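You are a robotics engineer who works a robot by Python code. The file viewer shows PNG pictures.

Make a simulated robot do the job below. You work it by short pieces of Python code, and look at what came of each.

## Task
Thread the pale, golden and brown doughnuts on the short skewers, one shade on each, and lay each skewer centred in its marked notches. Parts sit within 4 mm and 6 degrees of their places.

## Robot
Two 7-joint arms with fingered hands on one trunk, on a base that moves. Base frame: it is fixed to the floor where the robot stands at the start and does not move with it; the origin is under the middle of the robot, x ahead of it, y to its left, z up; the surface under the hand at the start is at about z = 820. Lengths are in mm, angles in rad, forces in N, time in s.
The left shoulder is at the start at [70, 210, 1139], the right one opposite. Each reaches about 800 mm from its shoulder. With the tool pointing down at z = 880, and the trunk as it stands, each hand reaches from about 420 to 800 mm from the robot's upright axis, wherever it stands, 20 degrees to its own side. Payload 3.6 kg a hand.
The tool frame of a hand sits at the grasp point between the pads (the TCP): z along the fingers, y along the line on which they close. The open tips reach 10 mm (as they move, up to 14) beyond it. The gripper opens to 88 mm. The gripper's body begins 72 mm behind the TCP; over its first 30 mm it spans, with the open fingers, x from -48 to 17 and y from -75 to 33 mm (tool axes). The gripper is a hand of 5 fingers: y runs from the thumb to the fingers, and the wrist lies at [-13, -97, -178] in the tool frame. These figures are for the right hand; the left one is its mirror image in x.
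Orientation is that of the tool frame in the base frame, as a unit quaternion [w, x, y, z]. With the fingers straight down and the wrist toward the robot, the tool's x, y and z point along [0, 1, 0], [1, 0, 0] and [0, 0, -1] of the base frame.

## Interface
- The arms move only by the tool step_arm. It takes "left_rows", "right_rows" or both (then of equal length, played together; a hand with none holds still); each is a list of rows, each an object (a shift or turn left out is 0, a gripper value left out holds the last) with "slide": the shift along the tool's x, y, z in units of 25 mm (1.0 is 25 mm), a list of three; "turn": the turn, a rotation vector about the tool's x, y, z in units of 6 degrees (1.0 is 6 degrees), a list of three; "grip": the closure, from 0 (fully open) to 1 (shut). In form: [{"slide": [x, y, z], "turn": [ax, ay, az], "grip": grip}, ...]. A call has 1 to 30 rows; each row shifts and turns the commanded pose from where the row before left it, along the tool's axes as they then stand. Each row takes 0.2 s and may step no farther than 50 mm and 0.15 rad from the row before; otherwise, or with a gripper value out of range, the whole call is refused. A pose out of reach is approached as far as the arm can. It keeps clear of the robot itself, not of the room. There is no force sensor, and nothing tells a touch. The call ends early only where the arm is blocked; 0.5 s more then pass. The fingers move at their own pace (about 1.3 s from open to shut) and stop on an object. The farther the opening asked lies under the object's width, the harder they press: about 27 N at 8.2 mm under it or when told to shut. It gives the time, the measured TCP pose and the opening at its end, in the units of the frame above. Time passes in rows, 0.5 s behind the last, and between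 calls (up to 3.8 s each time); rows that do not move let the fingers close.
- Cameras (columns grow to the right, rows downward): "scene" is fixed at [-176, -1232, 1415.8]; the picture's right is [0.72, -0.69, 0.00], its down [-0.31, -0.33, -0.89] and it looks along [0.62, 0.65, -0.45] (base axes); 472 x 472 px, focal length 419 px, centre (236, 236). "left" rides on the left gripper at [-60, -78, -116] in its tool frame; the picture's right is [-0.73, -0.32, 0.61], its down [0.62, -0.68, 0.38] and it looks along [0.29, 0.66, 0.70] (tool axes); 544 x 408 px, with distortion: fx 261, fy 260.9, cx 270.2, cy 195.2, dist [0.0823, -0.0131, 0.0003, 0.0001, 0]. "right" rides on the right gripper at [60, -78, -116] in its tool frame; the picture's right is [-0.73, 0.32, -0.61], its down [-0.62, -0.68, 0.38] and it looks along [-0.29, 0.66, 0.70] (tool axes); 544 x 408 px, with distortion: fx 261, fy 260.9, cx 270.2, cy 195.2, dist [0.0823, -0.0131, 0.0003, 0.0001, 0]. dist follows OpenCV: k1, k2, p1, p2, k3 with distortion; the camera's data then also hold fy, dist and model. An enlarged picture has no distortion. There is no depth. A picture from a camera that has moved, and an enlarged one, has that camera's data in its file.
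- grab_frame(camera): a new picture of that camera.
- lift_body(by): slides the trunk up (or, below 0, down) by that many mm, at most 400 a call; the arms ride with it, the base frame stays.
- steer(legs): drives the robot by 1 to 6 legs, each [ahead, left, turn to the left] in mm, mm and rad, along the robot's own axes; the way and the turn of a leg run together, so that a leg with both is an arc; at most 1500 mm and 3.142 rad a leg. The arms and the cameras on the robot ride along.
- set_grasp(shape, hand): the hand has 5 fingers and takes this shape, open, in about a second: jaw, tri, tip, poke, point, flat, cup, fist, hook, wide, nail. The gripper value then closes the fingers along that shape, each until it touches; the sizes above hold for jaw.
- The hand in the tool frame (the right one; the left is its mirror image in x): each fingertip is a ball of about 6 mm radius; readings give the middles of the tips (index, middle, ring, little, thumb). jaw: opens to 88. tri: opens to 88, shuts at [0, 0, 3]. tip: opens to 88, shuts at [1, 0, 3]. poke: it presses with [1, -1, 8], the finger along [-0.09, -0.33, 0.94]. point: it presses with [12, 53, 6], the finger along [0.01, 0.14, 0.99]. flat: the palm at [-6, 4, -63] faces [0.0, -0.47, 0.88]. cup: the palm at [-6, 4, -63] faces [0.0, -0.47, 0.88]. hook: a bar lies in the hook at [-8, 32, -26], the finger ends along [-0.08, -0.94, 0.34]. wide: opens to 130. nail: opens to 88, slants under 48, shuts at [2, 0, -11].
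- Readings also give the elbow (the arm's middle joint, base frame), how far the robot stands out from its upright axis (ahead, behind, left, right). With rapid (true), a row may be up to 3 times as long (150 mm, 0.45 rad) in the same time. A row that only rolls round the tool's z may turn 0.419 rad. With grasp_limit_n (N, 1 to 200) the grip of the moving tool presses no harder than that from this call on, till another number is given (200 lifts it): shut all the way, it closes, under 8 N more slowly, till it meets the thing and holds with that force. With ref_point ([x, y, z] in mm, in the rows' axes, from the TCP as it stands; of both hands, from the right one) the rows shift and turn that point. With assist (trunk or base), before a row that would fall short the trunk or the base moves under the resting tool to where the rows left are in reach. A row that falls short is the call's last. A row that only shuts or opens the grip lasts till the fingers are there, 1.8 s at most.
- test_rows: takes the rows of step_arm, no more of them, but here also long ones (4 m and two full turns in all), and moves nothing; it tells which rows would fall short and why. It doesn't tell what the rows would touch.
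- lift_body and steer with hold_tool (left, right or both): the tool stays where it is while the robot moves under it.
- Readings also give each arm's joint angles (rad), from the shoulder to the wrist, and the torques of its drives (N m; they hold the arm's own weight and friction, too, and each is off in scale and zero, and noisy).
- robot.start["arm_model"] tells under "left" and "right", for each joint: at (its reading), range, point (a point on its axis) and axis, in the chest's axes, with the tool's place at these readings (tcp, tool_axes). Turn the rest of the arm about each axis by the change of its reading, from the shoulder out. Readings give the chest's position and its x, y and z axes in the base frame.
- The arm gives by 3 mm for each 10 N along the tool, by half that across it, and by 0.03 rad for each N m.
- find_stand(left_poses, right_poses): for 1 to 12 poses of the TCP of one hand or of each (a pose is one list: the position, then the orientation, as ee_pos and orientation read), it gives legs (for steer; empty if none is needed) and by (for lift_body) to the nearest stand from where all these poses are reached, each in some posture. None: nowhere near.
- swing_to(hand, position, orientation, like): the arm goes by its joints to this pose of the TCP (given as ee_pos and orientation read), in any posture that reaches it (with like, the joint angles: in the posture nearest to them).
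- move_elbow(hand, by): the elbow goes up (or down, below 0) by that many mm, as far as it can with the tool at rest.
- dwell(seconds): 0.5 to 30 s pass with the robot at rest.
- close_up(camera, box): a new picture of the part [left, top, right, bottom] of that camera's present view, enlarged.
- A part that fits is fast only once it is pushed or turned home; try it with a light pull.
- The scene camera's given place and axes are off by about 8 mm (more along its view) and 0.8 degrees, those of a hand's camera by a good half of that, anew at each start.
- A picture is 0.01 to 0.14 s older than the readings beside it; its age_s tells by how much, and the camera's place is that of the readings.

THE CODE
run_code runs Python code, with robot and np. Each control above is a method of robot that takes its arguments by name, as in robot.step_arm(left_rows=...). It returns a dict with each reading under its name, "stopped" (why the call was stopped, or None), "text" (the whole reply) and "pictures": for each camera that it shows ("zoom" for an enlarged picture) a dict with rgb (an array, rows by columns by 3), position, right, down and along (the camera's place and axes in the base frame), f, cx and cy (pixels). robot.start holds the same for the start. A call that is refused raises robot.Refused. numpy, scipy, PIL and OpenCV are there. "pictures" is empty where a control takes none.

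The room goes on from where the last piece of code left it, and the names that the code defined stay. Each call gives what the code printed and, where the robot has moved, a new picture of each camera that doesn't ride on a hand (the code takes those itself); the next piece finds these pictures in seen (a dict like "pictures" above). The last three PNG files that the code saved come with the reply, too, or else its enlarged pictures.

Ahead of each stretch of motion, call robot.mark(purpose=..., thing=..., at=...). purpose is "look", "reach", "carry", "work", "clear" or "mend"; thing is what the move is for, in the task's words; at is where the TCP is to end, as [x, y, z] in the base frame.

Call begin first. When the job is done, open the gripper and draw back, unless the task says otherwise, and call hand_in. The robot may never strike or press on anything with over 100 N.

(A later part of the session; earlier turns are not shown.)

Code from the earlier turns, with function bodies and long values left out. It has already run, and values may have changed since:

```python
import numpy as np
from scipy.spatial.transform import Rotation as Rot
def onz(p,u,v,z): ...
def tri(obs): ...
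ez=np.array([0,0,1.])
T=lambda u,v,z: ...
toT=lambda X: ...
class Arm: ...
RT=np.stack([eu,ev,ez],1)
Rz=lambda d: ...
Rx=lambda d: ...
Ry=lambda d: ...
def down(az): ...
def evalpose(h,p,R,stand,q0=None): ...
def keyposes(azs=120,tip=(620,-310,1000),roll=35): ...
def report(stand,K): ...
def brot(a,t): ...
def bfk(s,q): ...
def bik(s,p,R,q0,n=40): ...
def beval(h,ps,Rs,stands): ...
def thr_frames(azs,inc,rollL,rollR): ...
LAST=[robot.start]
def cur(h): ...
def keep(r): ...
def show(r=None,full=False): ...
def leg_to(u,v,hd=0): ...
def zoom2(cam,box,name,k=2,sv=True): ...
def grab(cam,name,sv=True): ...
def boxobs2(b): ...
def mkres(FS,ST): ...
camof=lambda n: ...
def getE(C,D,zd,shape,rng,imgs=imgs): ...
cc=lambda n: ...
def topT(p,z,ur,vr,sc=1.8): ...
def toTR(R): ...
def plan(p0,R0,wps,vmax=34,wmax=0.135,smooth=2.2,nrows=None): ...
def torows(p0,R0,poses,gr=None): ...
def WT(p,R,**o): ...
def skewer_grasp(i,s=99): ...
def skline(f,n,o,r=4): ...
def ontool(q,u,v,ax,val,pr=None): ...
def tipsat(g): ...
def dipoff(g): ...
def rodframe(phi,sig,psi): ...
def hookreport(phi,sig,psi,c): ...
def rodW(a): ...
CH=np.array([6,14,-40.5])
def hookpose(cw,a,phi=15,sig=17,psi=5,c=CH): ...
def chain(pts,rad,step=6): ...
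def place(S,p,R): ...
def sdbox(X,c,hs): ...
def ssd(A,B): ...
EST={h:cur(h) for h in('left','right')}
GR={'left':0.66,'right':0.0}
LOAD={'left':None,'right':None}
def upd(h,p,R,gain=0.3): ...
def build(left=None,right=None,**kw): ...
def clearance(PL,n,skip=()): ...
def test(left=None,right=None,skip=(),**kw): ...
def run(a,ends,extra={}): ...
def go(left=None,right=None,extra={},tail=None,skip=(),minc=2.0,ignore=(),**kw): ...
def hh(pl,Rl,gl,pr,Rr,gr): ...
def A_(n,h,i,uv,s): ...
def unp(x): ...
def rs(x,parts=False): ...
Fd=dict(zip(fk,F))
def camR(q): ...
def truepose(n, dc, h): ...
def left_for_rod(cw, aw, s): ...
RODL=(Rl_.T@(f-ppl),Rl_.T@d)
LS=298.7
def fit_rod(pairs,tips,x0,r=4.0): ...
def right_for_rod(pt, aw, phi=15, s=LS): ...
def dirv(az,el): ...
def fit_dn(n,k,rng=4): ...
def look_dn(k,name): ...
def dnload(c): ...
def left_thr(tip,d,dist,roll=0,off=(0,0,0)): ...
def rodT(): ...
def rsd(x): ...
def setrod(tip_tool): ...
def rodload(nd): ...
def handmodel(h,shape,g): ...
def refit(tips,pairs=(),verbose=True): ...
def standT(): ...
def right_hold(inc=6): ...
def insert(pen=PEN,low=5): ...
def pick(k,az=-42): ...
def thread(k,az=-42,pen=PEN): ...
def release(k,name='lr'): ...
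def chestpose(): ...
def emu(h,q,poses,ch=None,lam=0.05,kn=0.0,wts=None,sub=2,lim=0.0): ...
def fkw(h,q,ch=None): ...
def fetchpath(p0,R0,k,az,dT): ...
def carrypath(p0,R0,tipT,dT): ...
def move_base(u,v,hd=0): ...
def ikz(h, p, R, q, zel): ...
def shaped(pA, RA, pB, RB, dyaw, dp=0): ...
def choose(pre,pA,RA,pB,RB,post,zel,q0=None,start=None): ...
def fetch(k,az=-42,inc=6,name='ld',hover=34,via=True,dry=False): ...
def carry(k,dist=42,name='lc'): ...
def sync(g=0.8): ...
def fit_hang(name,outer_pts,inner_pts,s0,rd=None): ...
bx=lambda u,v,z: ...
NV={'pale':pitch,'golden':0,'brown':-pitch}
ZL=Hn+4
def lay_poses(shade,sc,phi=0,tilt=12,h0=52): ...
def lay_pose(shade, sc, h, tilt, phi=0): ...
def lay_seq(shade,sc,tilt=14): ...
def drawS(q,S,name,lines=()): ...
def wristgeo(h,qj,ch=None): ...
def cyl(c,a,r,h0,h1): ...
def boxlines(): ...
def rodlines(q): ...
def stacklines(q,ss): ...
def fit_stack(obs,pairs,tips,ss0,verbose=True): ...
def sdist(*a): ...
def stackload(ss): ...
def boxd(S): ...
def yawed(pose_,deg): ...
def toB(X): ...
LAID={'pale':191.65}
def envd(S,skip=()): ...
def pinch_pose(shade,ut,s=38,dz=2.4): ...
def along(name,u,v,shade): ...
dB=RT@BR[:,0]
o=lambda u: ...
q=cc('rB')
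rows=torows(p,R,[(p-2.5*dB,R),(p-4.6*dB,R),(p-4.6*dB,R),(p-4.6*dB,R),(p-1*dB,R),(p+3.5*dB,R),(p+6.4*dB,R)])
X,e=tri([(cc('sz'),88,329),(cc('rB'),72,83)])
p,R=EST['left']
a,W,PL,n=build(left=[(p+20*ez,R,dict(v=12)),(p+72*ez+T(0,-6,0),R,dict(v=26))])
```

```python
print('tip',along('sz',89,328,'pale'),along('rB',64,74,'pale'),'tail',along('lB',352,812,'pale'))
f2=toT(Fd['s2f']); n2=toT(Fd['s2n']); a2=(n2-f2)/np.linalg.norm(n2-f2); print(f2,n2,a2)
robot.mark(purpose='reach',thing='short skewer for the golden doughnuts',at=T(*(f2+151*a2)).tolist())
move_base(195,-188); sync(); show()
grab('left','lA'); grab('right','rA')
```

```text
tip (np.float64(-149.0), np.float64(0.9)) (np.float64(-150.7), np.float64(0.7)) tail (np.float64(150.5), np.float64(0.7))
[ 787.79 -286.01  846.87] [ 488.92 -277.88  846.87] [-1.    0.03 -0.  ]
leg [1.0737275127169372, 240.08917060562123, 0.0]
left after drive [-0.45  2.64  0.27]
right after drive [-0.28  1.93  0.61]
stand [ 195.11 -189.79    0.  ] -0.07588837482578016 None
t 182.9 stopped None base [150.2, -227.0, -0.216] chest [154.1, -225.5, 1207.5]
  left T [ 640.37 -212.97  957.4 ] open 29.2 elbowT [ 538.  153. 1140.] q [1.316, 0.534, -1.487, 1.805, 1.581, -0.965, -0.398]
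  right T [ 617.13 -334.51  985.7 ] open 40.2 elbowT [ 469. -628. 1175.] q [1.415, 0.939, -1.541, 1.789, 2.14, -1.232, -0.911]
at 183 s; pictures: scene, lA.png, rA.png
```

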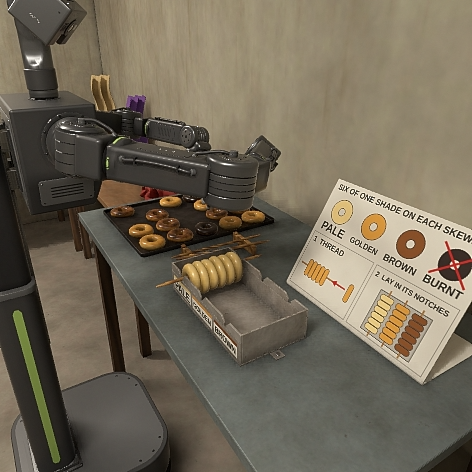

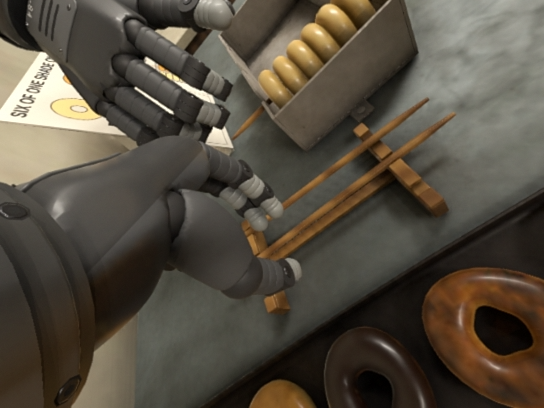

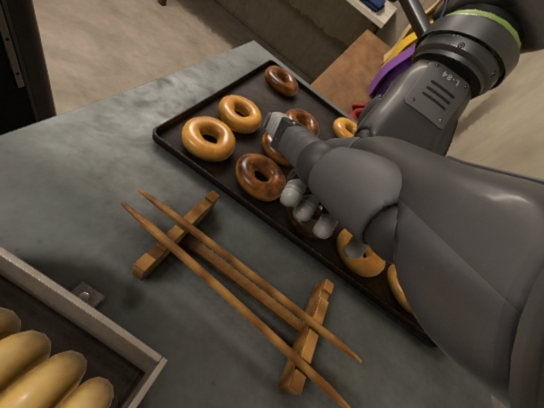

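```python
zoom2('right',[100,170,420,408],'rB',k=2); zoom2('left',[230,70,490,265],'lB',k=2); zoom2('scene',[165,215,275,285],'sB',k=2)
```

```text
at 183 s; pictures: rB.png, lB.png, sB.png
```

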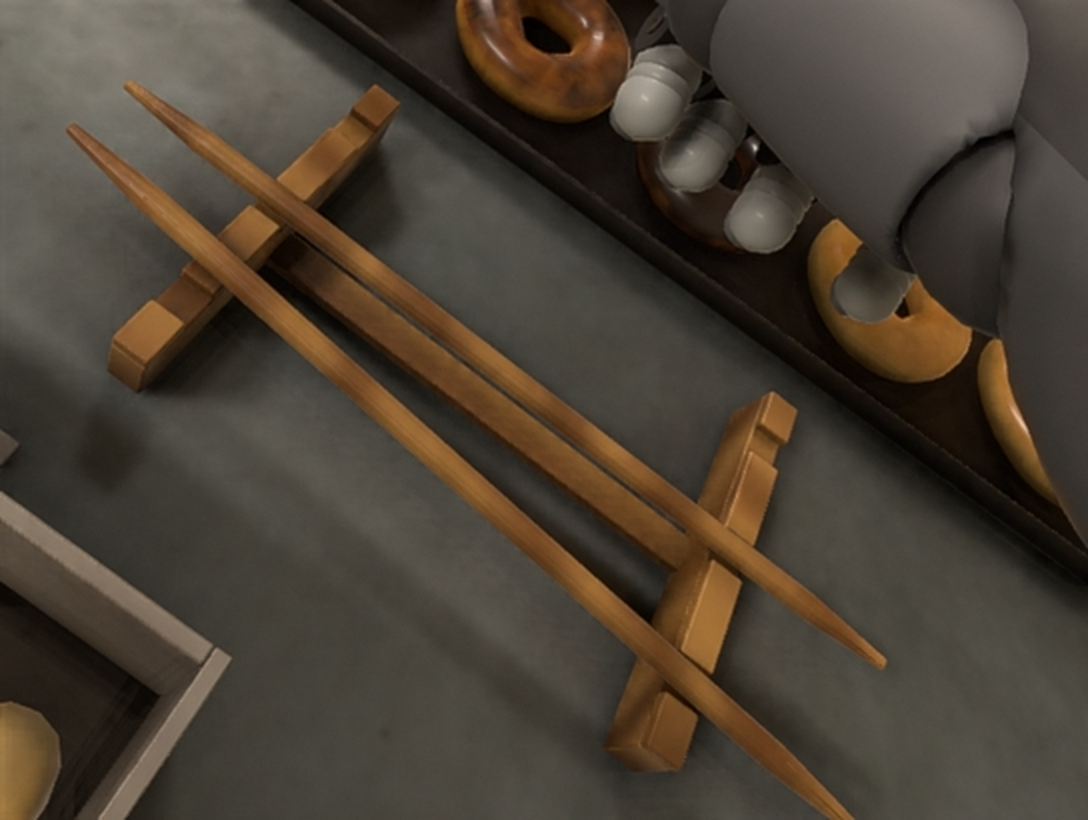

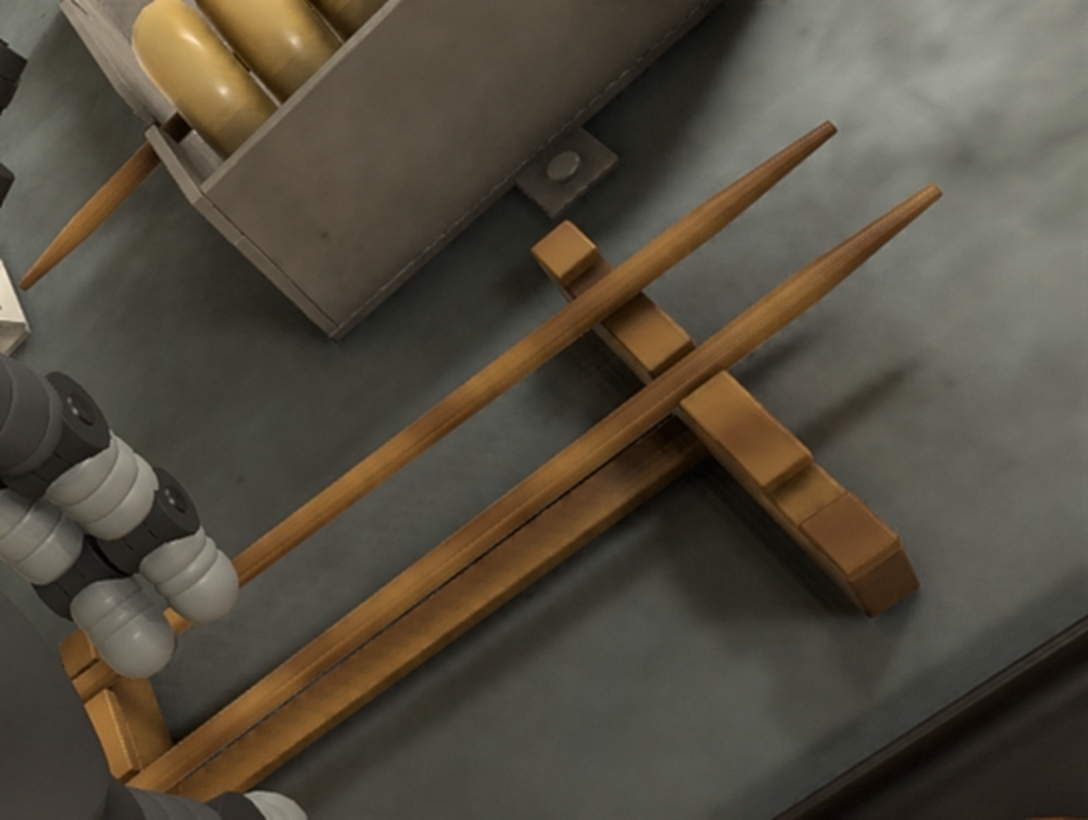

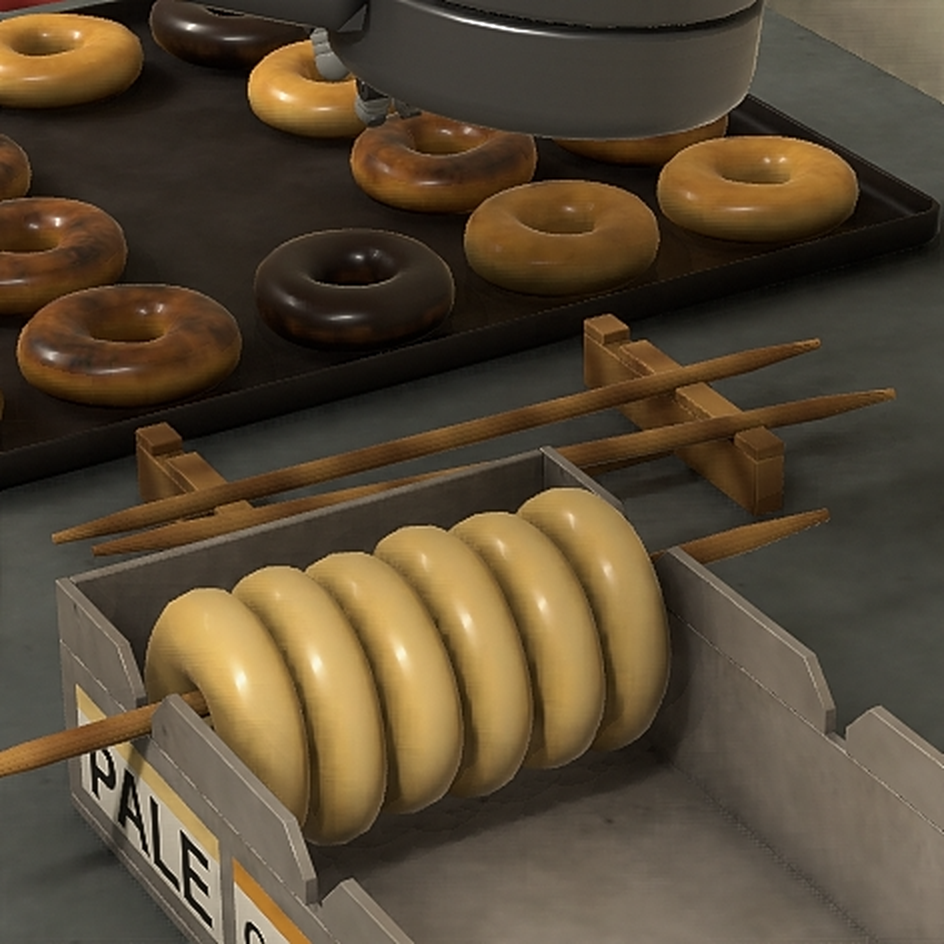

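```python
qr,ql,qs=cc('rB'),cc('lB'),cc('sB')
SK={}
for n,ob in dict(s2n=[(qr,128,86),(ql,937,190),(qs,54,539)],s2f=[(qr,883,664),(qs,820,343)],s3n=[(qr,70,128),(ql,833,126),(qs,95,553)],s3f=[(qr,853,825),(qs,893,393)]).items():
    X,e=tri(ob); SK[n]=toT(X); print(n,toT(X),np.round(e,1),toT(Fd[n]))
print('pale tail',along('sB',828,514,'pale'),along('lB',23,287,'pale'))
cw=f2+36*a2+[0,3,0]; cw[2]=930
HP=hookpose(cw,a2); print(HP[0])
Rl=np.stack([-a2,np.cross(-ez,-a2),-ez],1); pk=f2+151*a2+[0,0,2.4]
wr=[WT(*HP)]
wl=[(*EST['left'],dict(t=2.5)),WT(pk+[0,0,62],Rl),WT(pk+[0,0,30],Rl,v=20)]
test(left=wl,right=wr)
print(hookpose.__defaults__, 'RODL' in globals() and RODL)
```

```text
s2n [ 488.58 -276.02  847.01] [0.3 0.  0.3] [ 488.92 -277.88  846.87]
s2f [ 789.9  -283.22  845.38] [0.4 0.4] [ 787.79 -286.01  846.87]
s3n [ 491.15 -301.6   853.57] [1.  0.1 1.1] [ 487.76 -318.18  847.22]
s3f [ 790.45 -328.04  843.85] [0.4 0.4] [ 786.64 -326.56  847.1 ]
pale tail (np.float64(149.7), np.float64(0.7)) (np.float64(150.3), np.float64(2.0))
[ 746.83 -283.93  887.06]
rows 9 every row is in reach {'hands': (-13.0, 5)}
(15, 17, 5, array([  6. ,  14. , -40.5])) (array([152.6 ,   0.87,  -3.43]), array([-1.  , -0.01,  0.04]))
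at 183 s; pictures: scene
```

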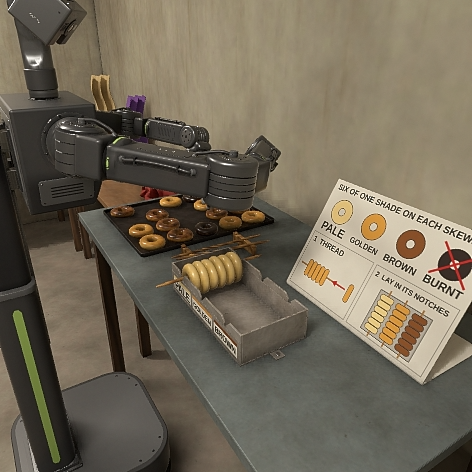

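```python
f2=np.array([788.6,-284.6,846.9]); n2=np.array([488.7,-276.8,846.9]); a2=(n2-f2)/np.linalg.norm(n2-f2); f2=(f2+n2)/2-a2*LS/2
cw=f2+36*a2+[0,3,0]; cw[2]=930
HP=hookpose(cw,a2); Rl=np.stack([-a2,np.cross(-ez,-a2),-ez],1); pk=f2+151*a2+[0,0,2.4]
Rm=Rot.from_matrix(np.array([RT.T@EST['right'][1],HP[1]])).mean([.3,.7]).as_matrix()
wr=[WT([735,-315,935],Rm),WT(*HP,v=24),WT(*HP,t=2.5)]
wl=[(*EST['left'],dict(t=3.5)),WT(pk+[-4,4,66],Rl,grip=0.70),WT(pk+[0,0,30],Rl,v=20)]
test(left=wl,right=wr)
ps=plan(*EST['right'],wr)[0]
for kw in (dict(lim=.05),dict(lam=.15)):
    o,w=emu('right',LAST[0]['right_joint angles'],ps,**kw); print(round(w,1),o[-1])
```

```text
rows 11 every row is in reach {'hands': (12.8, 1)}
0.0 [   1.2     0.39   -1.45    0.73    2.36   -1.4    -1.47 1103.64]
0.0 [   1.2     0.39   -1.45    0.73    2.35   -1.4    -1.47 1103.19]
at 183 s; pictures: scene
```

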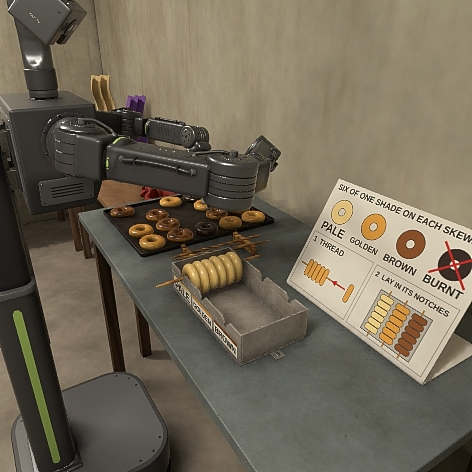

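```python
for dyaw,du,dv in((0,0,0),(-5,0,-8),(-8,0,-12),(-8,-6,-12),(-12,-6,-20)):
    ah=Rz(dyaw)@a2; c_=cw+[du,dv,0]; H=hookpose(c_,ah)
    ps=plan(*EST['right'],[WT([735,-315,935],Rm),WT(*H,v=24)])[0]
    o,w=emu('right',LAST[0]['right_joint angles'],ps,lim=.05)
    Rl2=Rz(dyaw)@Rl; pl2=c_+90*ah+[0,0,2.4]
    o2,w2=emu('left',LAST[0]['left_joint angles'],plan(*EST['left'],[WT(pk,Rl),WT(pl2,Rl2)])[0],lim=.05)
    SR=place(handmodel('right','hook',0),*WT(*H)[:2])
    print(dyaw,o[-1,:7].round(2),o2[-1,:7].round(2),'pinch',round(ssd(SR,place(handmodel('left','tri',.7),*WT(pk,Rl)[:2])),1),'hand over',round(ssd(SR,place(handmodel('left','tri',1),*WT(pl2,Rl2)[:2])),1),{k:round(v) for k,v in envd(SR).items() if v<40})
```

```text
0 [ 1.2   0.39 -1.46  0.73  2.36 -1.4  -1.47] [ 1.29  0.3  -1.51  1.55  1.56 -0.95 -0.43] pinch 23.7 hand over 18.0 {'sign': 39}
-5 [ 1.18  0.48 -1.44  0.85  2.35 -1.3  -1.4 ] [ 1.29  0.28 -1.5   1.5   1.63 -0.98 -0.57] pinch 26.4 hand over 18.0 {'sign': 27}
-8 [ 1.17  0.52 -1.43  0.92  2.35 -1.24 -1.35] [ 1.29  0.27 -1.49  1.48  1.67 -1.01 -0.65] pinch 28.0 hand over 18.0 {'sign': 22}
-8 [ 1.16  0.54 -1.43  0.97  2.34 -1.22 -1.34] [ 1.29  0.28 -1.49  1.5   1.66 -1.   -0.63] pinch 22.0 hand over 18.0 {'sign': 23}
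-12 [ 1.15  0.6  -1.42  1.05  2.34 -1.15 -1.29] [ 1.29  0.25 -1.49  1.46  1.71 -1.04 -0.73] pinch 25.0 hand over 18.0 {'sign': 17}
at 183 s; pictures: none, as the robot has not moved
```

```python
HP=hookpose(cw+[0,-4,0],Rz(-3)@a2)
wr=[WT([735,-318,935],Rm),WT(*HP,v=24),WT(*HP,t=2.5)]
wl=[(*EST['left'],dict(t=3.5)),WT(pk+[-4,4,66],Rl,grip=0.70),WT(pk+[0,0,30],Rl,v=20)]
go(left=wl,right=wr,minc=8)
zoom2('left',[200,100,520,340],'lB',k=2,sv=False); q=cc('lB'); drawS(q,[],'a',lines=skline(T(*f2),T(*(f2+LS*a2)),q['position']))
print(LAST[0]['left_fingertips'])
```

```text
clear {'hands': (13.5, 1), 'right-sign': (27.0, 5)}
left rows 11 err [ 0.41  0.51 -0.8 ] deg [-0.11 -0.01  0.12] open 27.9 elbow [ 547.   88. 1096.] q [1.187, 0.309, -1.564, 1.585, 1.438, -0.857, -0.4] tq [13.13, -1.42, 6.56, 1.58, 0.24, 0.45, -0.05]
right rows 11 err [ 0.06 -2.    1.54] deg [ 0.11 -0.24  0.06] open 40.2 elbow [ 538. -504. 1104.] q [1.176, 0.449, -1.421, 0.824, 2.33, -1.333, -1.417] tq [15.8, 1.3, 4.75, 1.32, 0.62, -0.13, 0.03]
[[-6.7, 18.9, 3.0], [7.4, 19.8, 3.2], [21.2, -6.1, -46.9], [31.7, -7.7, -52.8], [-0.3, -19.5, 2.3]]
at 186 s; pictures: scene, a.png
```

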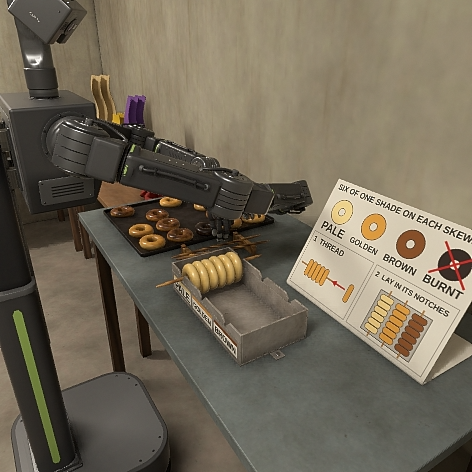

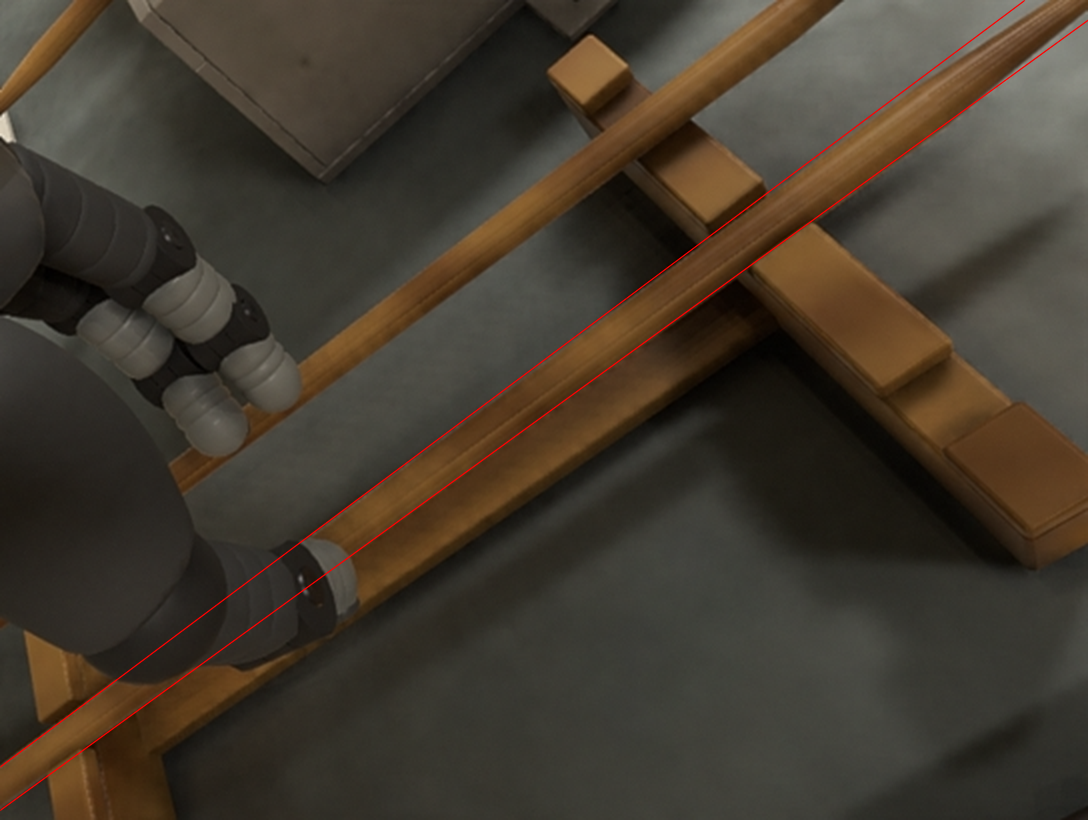

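```python
for z in (826,830,834,838): print(z,toT(onz(q,160,752,z)).round(1),toT(onz(q,770,325,z)).round(1),toT(onz(cc('rB'),668,565,z)).round(1),toT(onz(cc('rB'),272,268,z)).round(1))
```

```text
826 [ 717.8 -277.1  826. ] [ 555.6 -272.9  826. ] [ 718.5 -289.5  826. ] [ 557.  -286.6  826. ]
830 [ 714.6 -275.1  830. ] [ 556.1 -271.1  830. ] [ 716.7 -291.3  830. ] [ 557.5 -288.5  830. ]
834 [ 711.4 -273.2  834. ] [ 556.6 -269.3  834. ] [ 714.9 -293.1  834. ] [ 558.  -290.3  834. ]
838 [ 708.1 -271.3  838. ] [ 557.1 -267.4  838. ] [ 713.2 -295.   838. ] [ 558.5 -292.2  838. ]
at 186 s; pictures: none, as the robot has not moved
```

```python
go(left=[WT(pk,Rl,v=12)],tail={'left':[{'slide':[0,0,0]},{'grip':1.0}]},extra={'grasp_limit_n':5},minc=1)
ft=np.array(LAST[0]['left_fingertips']); print(ft)
w=ft[:2,1].mean()-ft[4,1]; print(w); assert 14.5<w<21
p,R=EST['left']; RODL=(R.T@(T(*f2)-p),R.T@RT@a2)
LOAD['left']=chain([RODL[0],RODL[0]+28*RODL[1],RODL[0]+270*RODL[1],RODL[0]+LS*RODL[1]],[2,4,4,2],5)
robot.mark(purpose='carry',thing='short skewer, into the right hand',at=(p+80*ez).tolist())
go(left=[(p+10*ez,R,dict(v=7)),(p+50*ez+T(0,-6,0),R,dict(v=16))],ignore=('leftL-rack',),minc=2)
print(LAST[0]['left_fingertips'])
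zoom2('left',[120,20,544,338],'lB',k=2); zoom2('right',[60,20,420,290],'rB',k=2); zoom2('scene',[165,190,285,280],'sB',k=2)
```

```text
clear {'hands': (25.1, 3), 'left-table': (18.1, 4)}
left rows 7 err [0.15 0.76 0.5 ] deg [-0.01  0.11 -0.35] open 1.4 elbow [ 540.   81. 1081.] q [1.134, 0.293, -1.578, 1.529, 1.429, -0.824, -0.459] tq [13.65, -1.11, 6.2, 2.02, 0.17, 0.39, -0.05]
[[ -7.7   5.8   3.1]
 [  6.9   7.5   3.9]
 [ 20.7  -6.2 -50.8]
 [ 29.6  -6.6 -56.2]
 [ -0.2  -9.8   3. ]]
16.450000000000003
Traceback (most recent call last):
  File "code121", line 8, in <module>
    go(left=[(p+10*ez,R,dict(v=7)),(p+50*ez+T(0,-6,0),R,dict(v=16))],ignore=('leftL-rack',),minc=2)
    ~~^^^^^^^^^^^^^^^^^^^^^^^^^^^^^^^^^^^^^^^^^^^^^^^^^^^^^^^^^^^^^^^^^^^^^^^^^^^^^^^^^^^^^^^^^^^^^
  File "code40", line 97, in go
    c=clearance(PL,n,skip); print('clear',c)
  File "code40", line 71, in clearance
    if LOAD[h] is not None: S[h+'L']=place(LOAD[h],p,R)
                                     ~~~~~^^^^^^^^^^^^^
  File "code40", line 31, in place
    def place(S,p,R): return np.c_[S[:,:3]@R.T+p,S[:,3]]
                                   ~^^^^^^
TypeError: list indices must be integers or slices, not tuple
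at 189 s; pictures: scene
```

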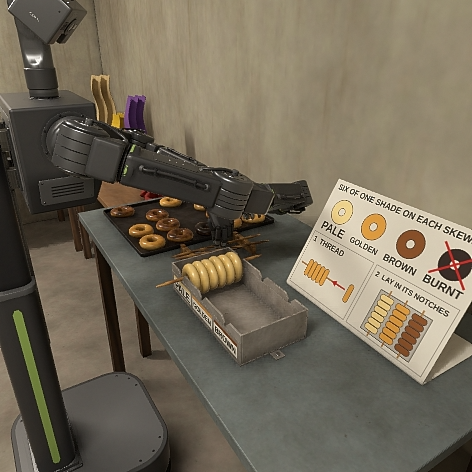

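```python
LOAD['left']=np.array(LOAD['left'])
pr_,Rr_=EST['right']; cw_=pr_+Rr_@CH; aw_=Rr_@rodframe(15,17,5)[:,0]
pF,RF=left_for_rod(cw_,aw_,61); print('final',toT(pF),'now',toT(p))
Rh=Rot.from_matrix(np.array([R,RF])).mean([.2,.8]).as_matrix()
pH=pF-31*ez+T(-18,-4,0)
test(left=[(p+12*ez,R,dict(v=7)),(pH,Rh,dict(v=16))])
test(left=[(p+12*ez,R,dict(v=7)),(pH,Rh,dict(v=16)),(pF,RF,dict(v=10))])
```

```text
final [ 662.25 -278.03  932.91] now [ 637.05 -280.43  849.45]
rows 7 every row is in reach {'hands': (23.9, 3), 'lload-r': (14.2, 6), 'left-table': (18.8, 0), 'leftL-table': (21.4, 0), 'leftL-rack': (-4.2, 0)}
rows 11 every row is in reach {'hands': (17.3, 8), 'lload-r': (3.0, 10), 'left-table': (18.8, 0), 'leftL-table': (21.4, 0), 'leftL-rack': (-4.2, 0)}
at 189 s; pictures: scene
```

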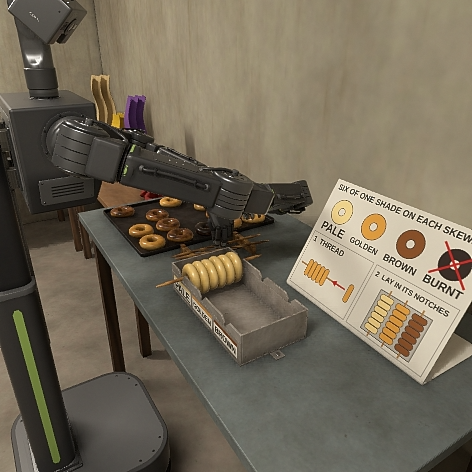

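```python
go(left=[(p+12*ez,R,dict(v=7)),(pH,Rh,dict(v=16))],ignore=('leftL-rack',),minc=5)
print(LAST[0]['left_fingertips'])
zoom2('left',[120,20,544,338],'lB',k=2,sv=False); zoom2('right',[60,20,420,290],'rB',k=2,sv=False); zoom2('scene',[165,190,285,280],'sB',k=2,sv=False)
def leftrod(q):
    pl,Rl_=cur('left'); f=pl+Rl_@RODL[0]; return skline(f,f+LS*(Rl_@RODL[1]),q['position'])
for n,o in(('lB','a'),('rB','b'),('sB','c')):
    q=cc(n); drawS(q,[],o,lines=leftrod(q))
```

```text
clear {'hands': (23.9, 3), 'lload-r': (14.2, 6), 'left-table': (18.8, 0), 'leftL-table': (21.4, 0), 'leftL-rack': (-4.2, 0)}
left rows 7 err [ 1.99  1.76 -1.21] deg [-0.11  0.01  0.18] open 1.9 elbow [ 550.   87. 1107.] q [1.234, 0.3, -1.538, 1.571, 1.52, -0.906, -0.464] tq [14.32, -1.46, 6.5, 1.68, 0.13, 0.42, 0.01]
[[-7.7, 5.8, 3.1], [7.4, 7.5, 3.4], [20.4, -4.5, -54.8], [30.4, -5.8, -58.0], [-0.2, -9.8, 3.0]]
at 191 s; pictures: scene, a.png, b.png, c.png
```

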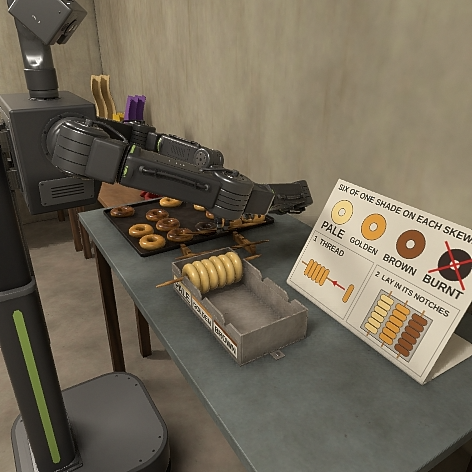

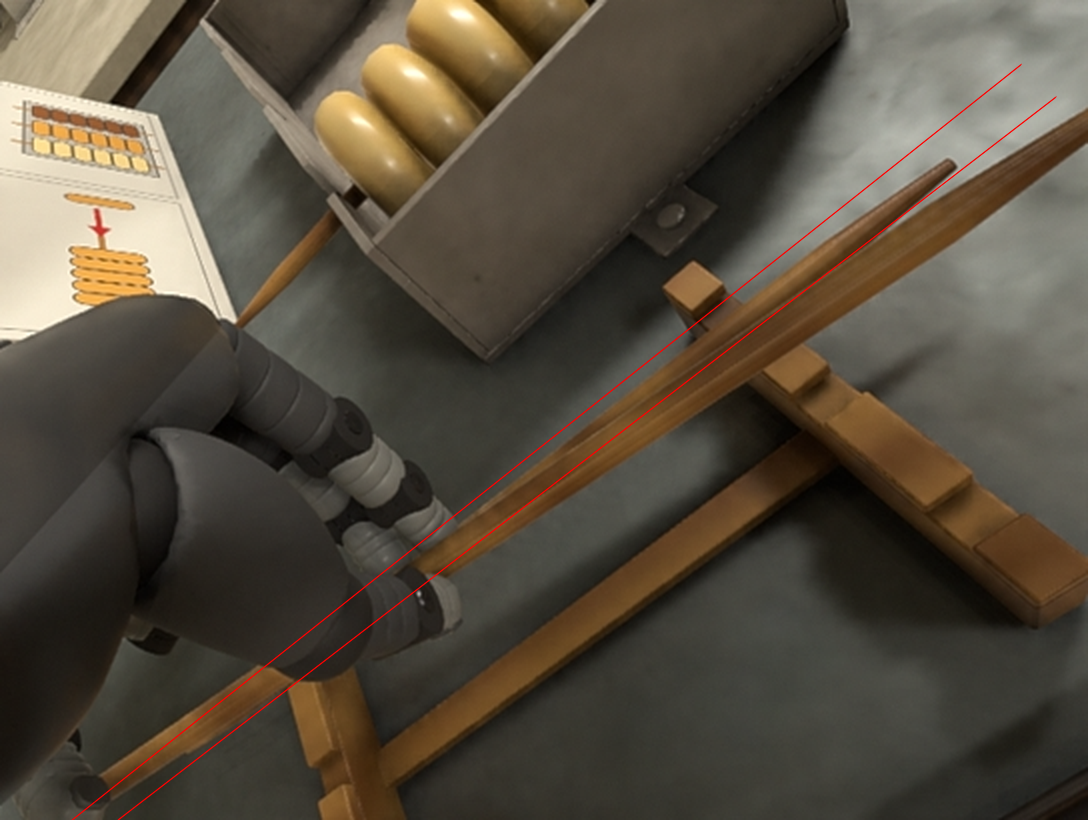

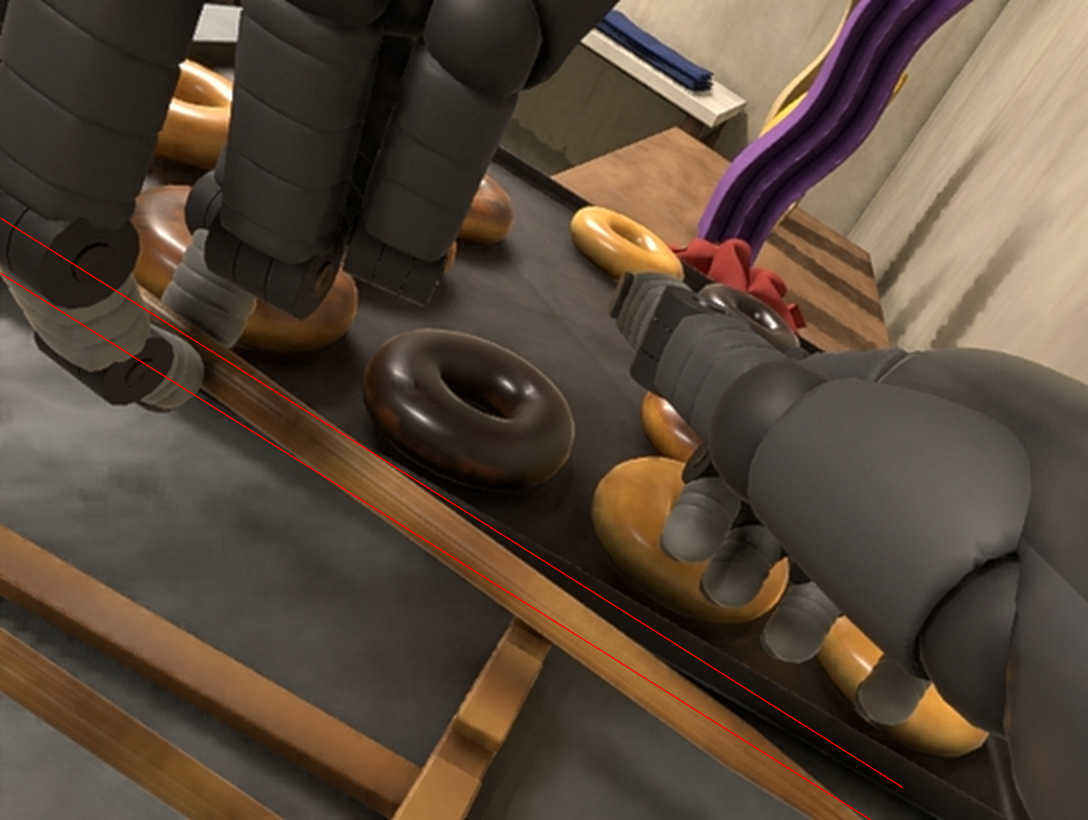

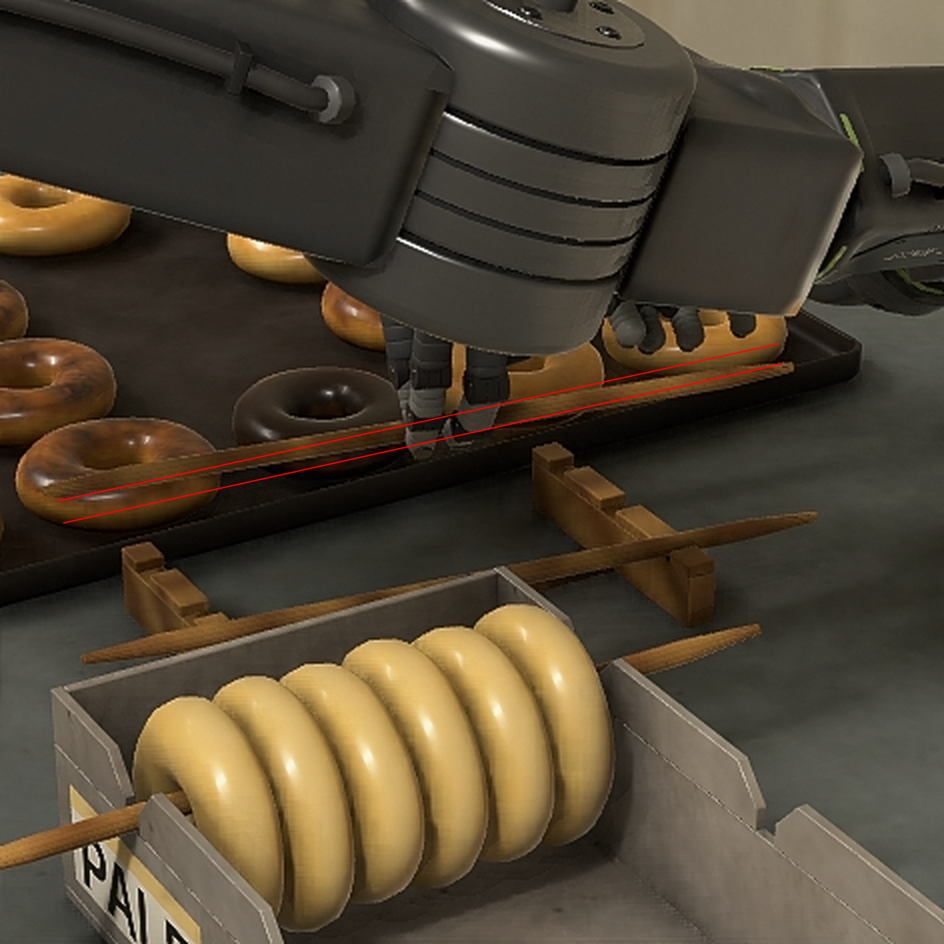

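```python
zoom2('scene',[165,240,205,280],'sz',k=1); zoom2('left',[400,20,544,128],'lz',k=1)
qr,ql,qs=cc('rB'),cc('lB'),cc('sB')
pl,Rl_=cur('left')
x,(f,d),res=fit_rod([(qr,(300,401),(272,437)),(qr,(560,592),(530,628)),(qr,(765,737),(738,772)),(qs,(640,385),(643,406)),(qs,(250,443),(254,465))],[(qs,793,368,0)],[*toT(pl+Rl_@RODL[0]),176,0]); print(x,res.round(1))
RODL=(Rl_.T@(f-pl),Rl_.T@d); print(RODL,RODL[0]+151*RODL[1])
q=cc('lz'); drawS(q,[],'lz',lines=leftrod(q)); q=cc('sz'); drawS(q,[],'sz',lines=leftrod(q)); drawS(qr,[],'b',lines=leftrod(qr))
```

```text
[ 800.31 -294.96  892.18  173.11    1.96] [-0.4  0.1  0.6  0.5 -0.4 -0.2  1.2  0.3 -0.3  0.3  0.7 -0.7  0.2]
(array([154.7 ,   4.44,   8.57]), array([-1.  , -0.05, -0.03])) [ 4.01 -3.69  3.35]
at 191 s; pictures: lz.png, sz.png, b.png
```

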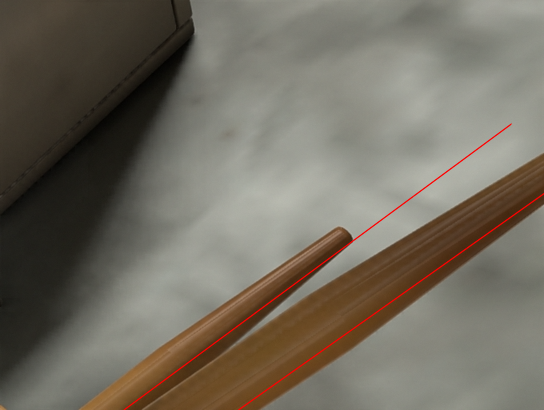

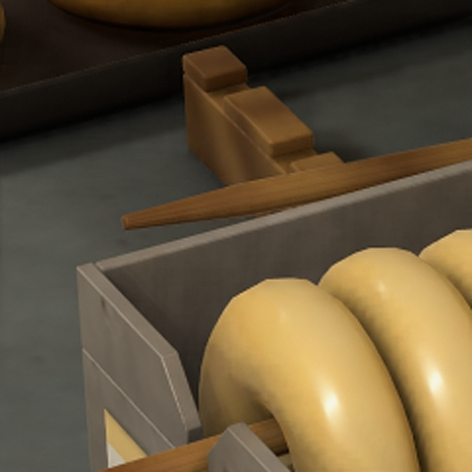

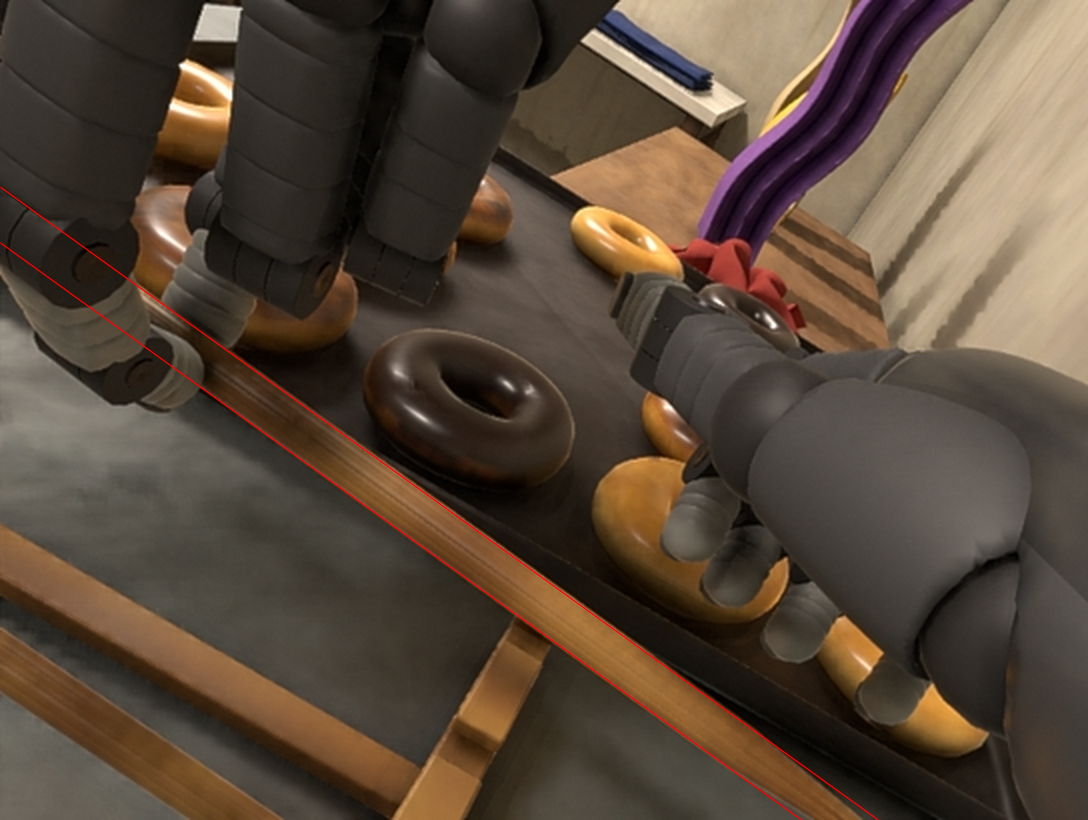

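```python
qz=cc('lz')
x,(f,d),res=fit_rod([(qr,(300,401),(272,437)),(qr,(560,592),(530,628)),(qr,(765,737),(738,772)),(qs,(640,385),(643,406)),(qs,(250,443),(254,465)),(qz,(300,301),(338,357)),(ql,(250,672),(268,698))],[(qs,793,368,0)],[*toT(pl+Rl_@RODL[0]),176,0]); print(x,res.round(1))
RODL=(Rl_.T@(f-pl),Rl_.T@d); print(RODL,RODL[0]+151*RODL[1])
LOAD['left']=np.array(chain([RODL[0],RODL[0]+28*RODL[1],RODL[0]+270*RODL[1],RODL[0]+LS*RODL[1]],[2,4,4,2],5))
drawS(ql,[],'a',lines=leftrod(ql)); drawS(qr,[],'b',lines=leftrod(qr))
for h in('left','right'): upd(h,*EST[h],gain=0.6)
pr_,Rr_=EST['right']; cw_=pr_+Rr_@CH; aw_=Rr_@rodframe(15,17,5)[:,0]
pF,RF=left_for_rod(cw_,aw_,61); print('final',toT(pF),'now',toT(EST['left'][0]),np.degrees(Rot.from_matrix(RF@EST['left'][1].T).as_rotvec())@RT)
wl=[(pF-14*ez+T(-4,-3,0),RF,dict(v=10,w=.03)),(pF,RF,dict(v=7))]
test(left=wl)
```

```text
[ 796.7  -299.6   895.58  171.7     1.09] [-0.7 -0.1 -0.   0.1 -1.3 -0.7  2.1  0.2 -0.1  0.3 -0.1 -0.5  0.6  0.1  0.  -0.   0. ]
(array([151.41,   9.31,   5.19]), array([-1.  , -0.08, -0.02])) [ 0.9  -2.52  2.24]
final [ 661.19 -281.67  933.16] now [ 645.68 -280.76  901.04] [-0.11 -1.25  3.89]
rows 7 every row is in reach {'hands': (16.9, 3), 'lload-r': (3.0, 6)}
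at 191 s; pictures: scene, a.png, b.png
```

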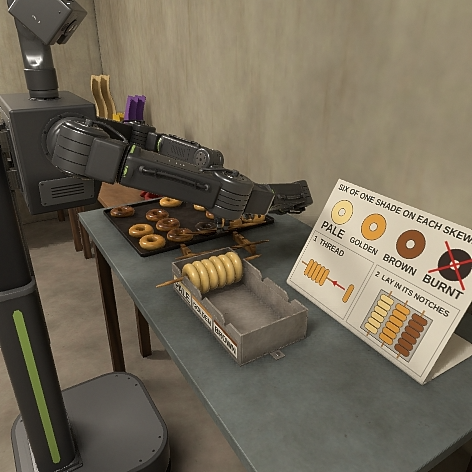

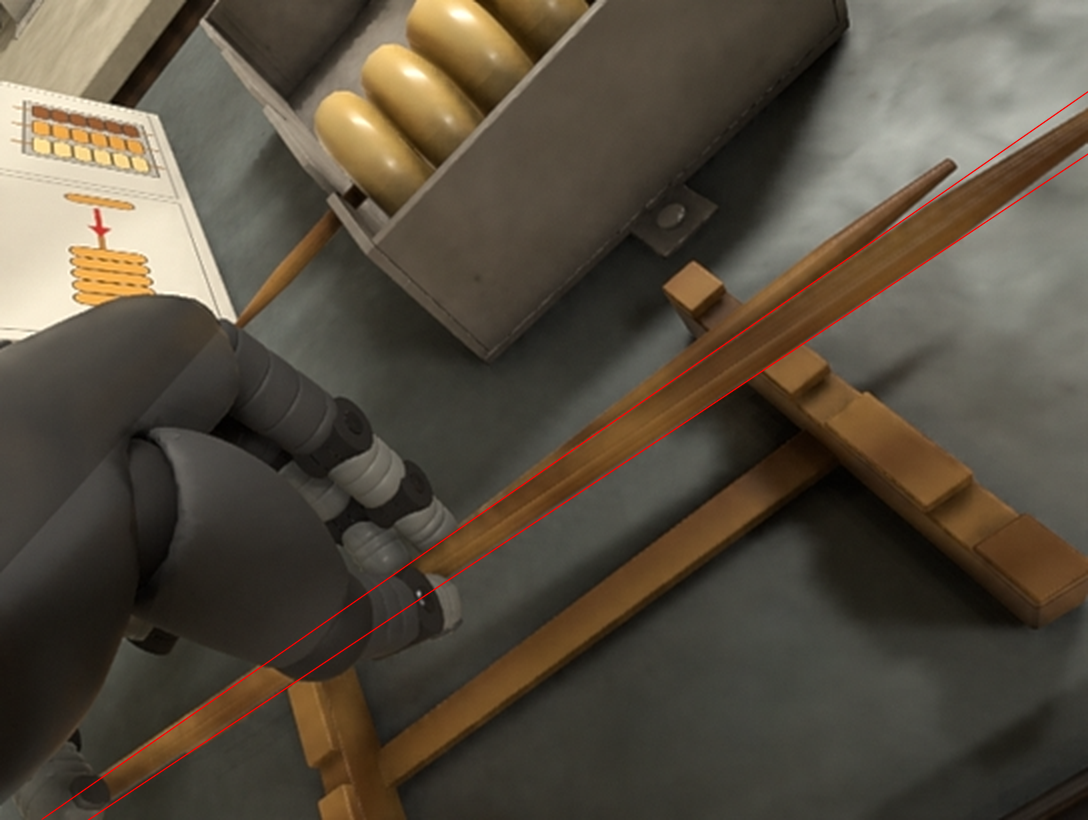

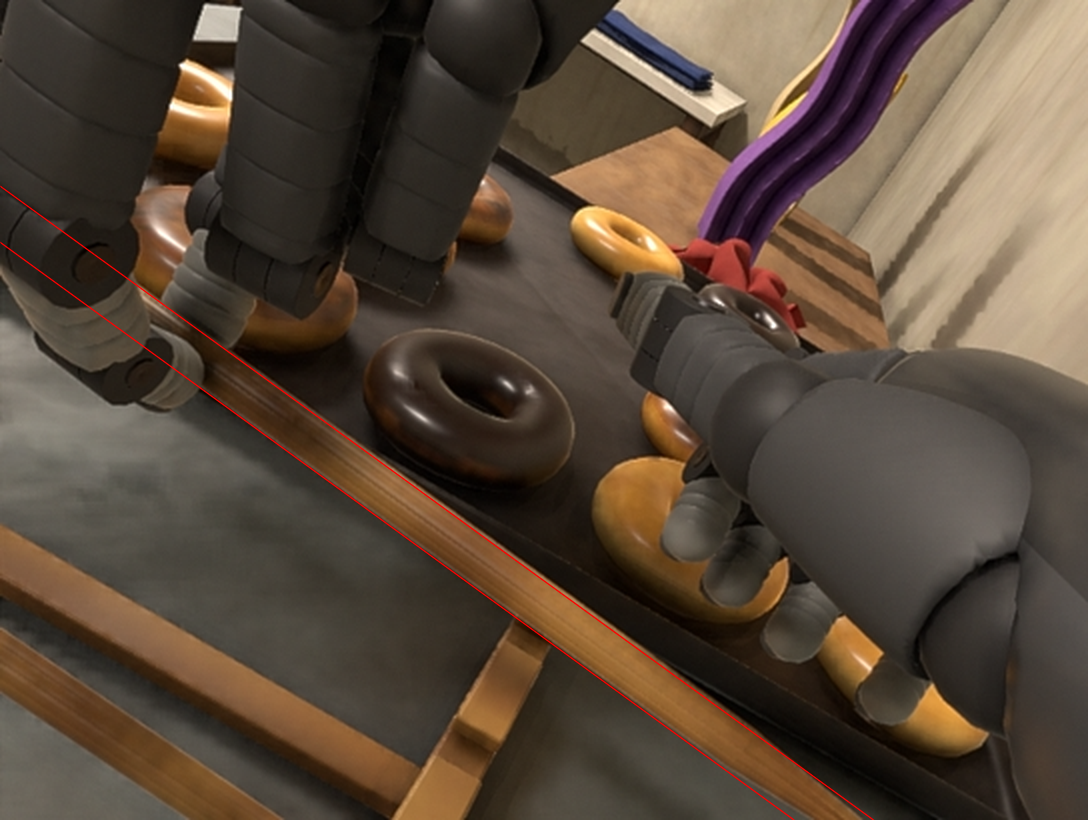

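```python
go(left=wl,minc=1)
zoom2('left',[120,130,490,408],'lB',k=2,sv=False); zoom2('right',[60,20,420,290],'rB',k=2,sv=False)
for n,o in(('lB','a'),('rB','b')):
    q=cc(n); drawS(q,[],o,lines=leftrod(q))
pl,Rl_=cur('left'); pr_,Rr_=cur('right'); print('rod in right',Rr_.T@(pl+Rl_@(RODL[0]+61*RODL[1])-pr_),Rr_.T@Rl_@RODL[1],CH)
```

```text
clear {'hands': (16.9, 3), 'lload-r': (3.0, 6)}
left rows 7 err [ 0.58 -2.26  1.04] deg [ 0.05  0.11 -0.26] open 1.9 elbow [ 554.   84. 1124.] q [1.286, 0.298, -1.506, 1.58, 1.503, -0.932, -0.375] tq [14.79, -1.16, 6.72, 0.98, 0.2, 0.38, -0.03]
rod in right [  5.71  12.11 -41.6 ] [0.95 0.09 0.29] [  6.   14.  -40.5]
at 193 s; pictures: scene, a.png, b.png
```

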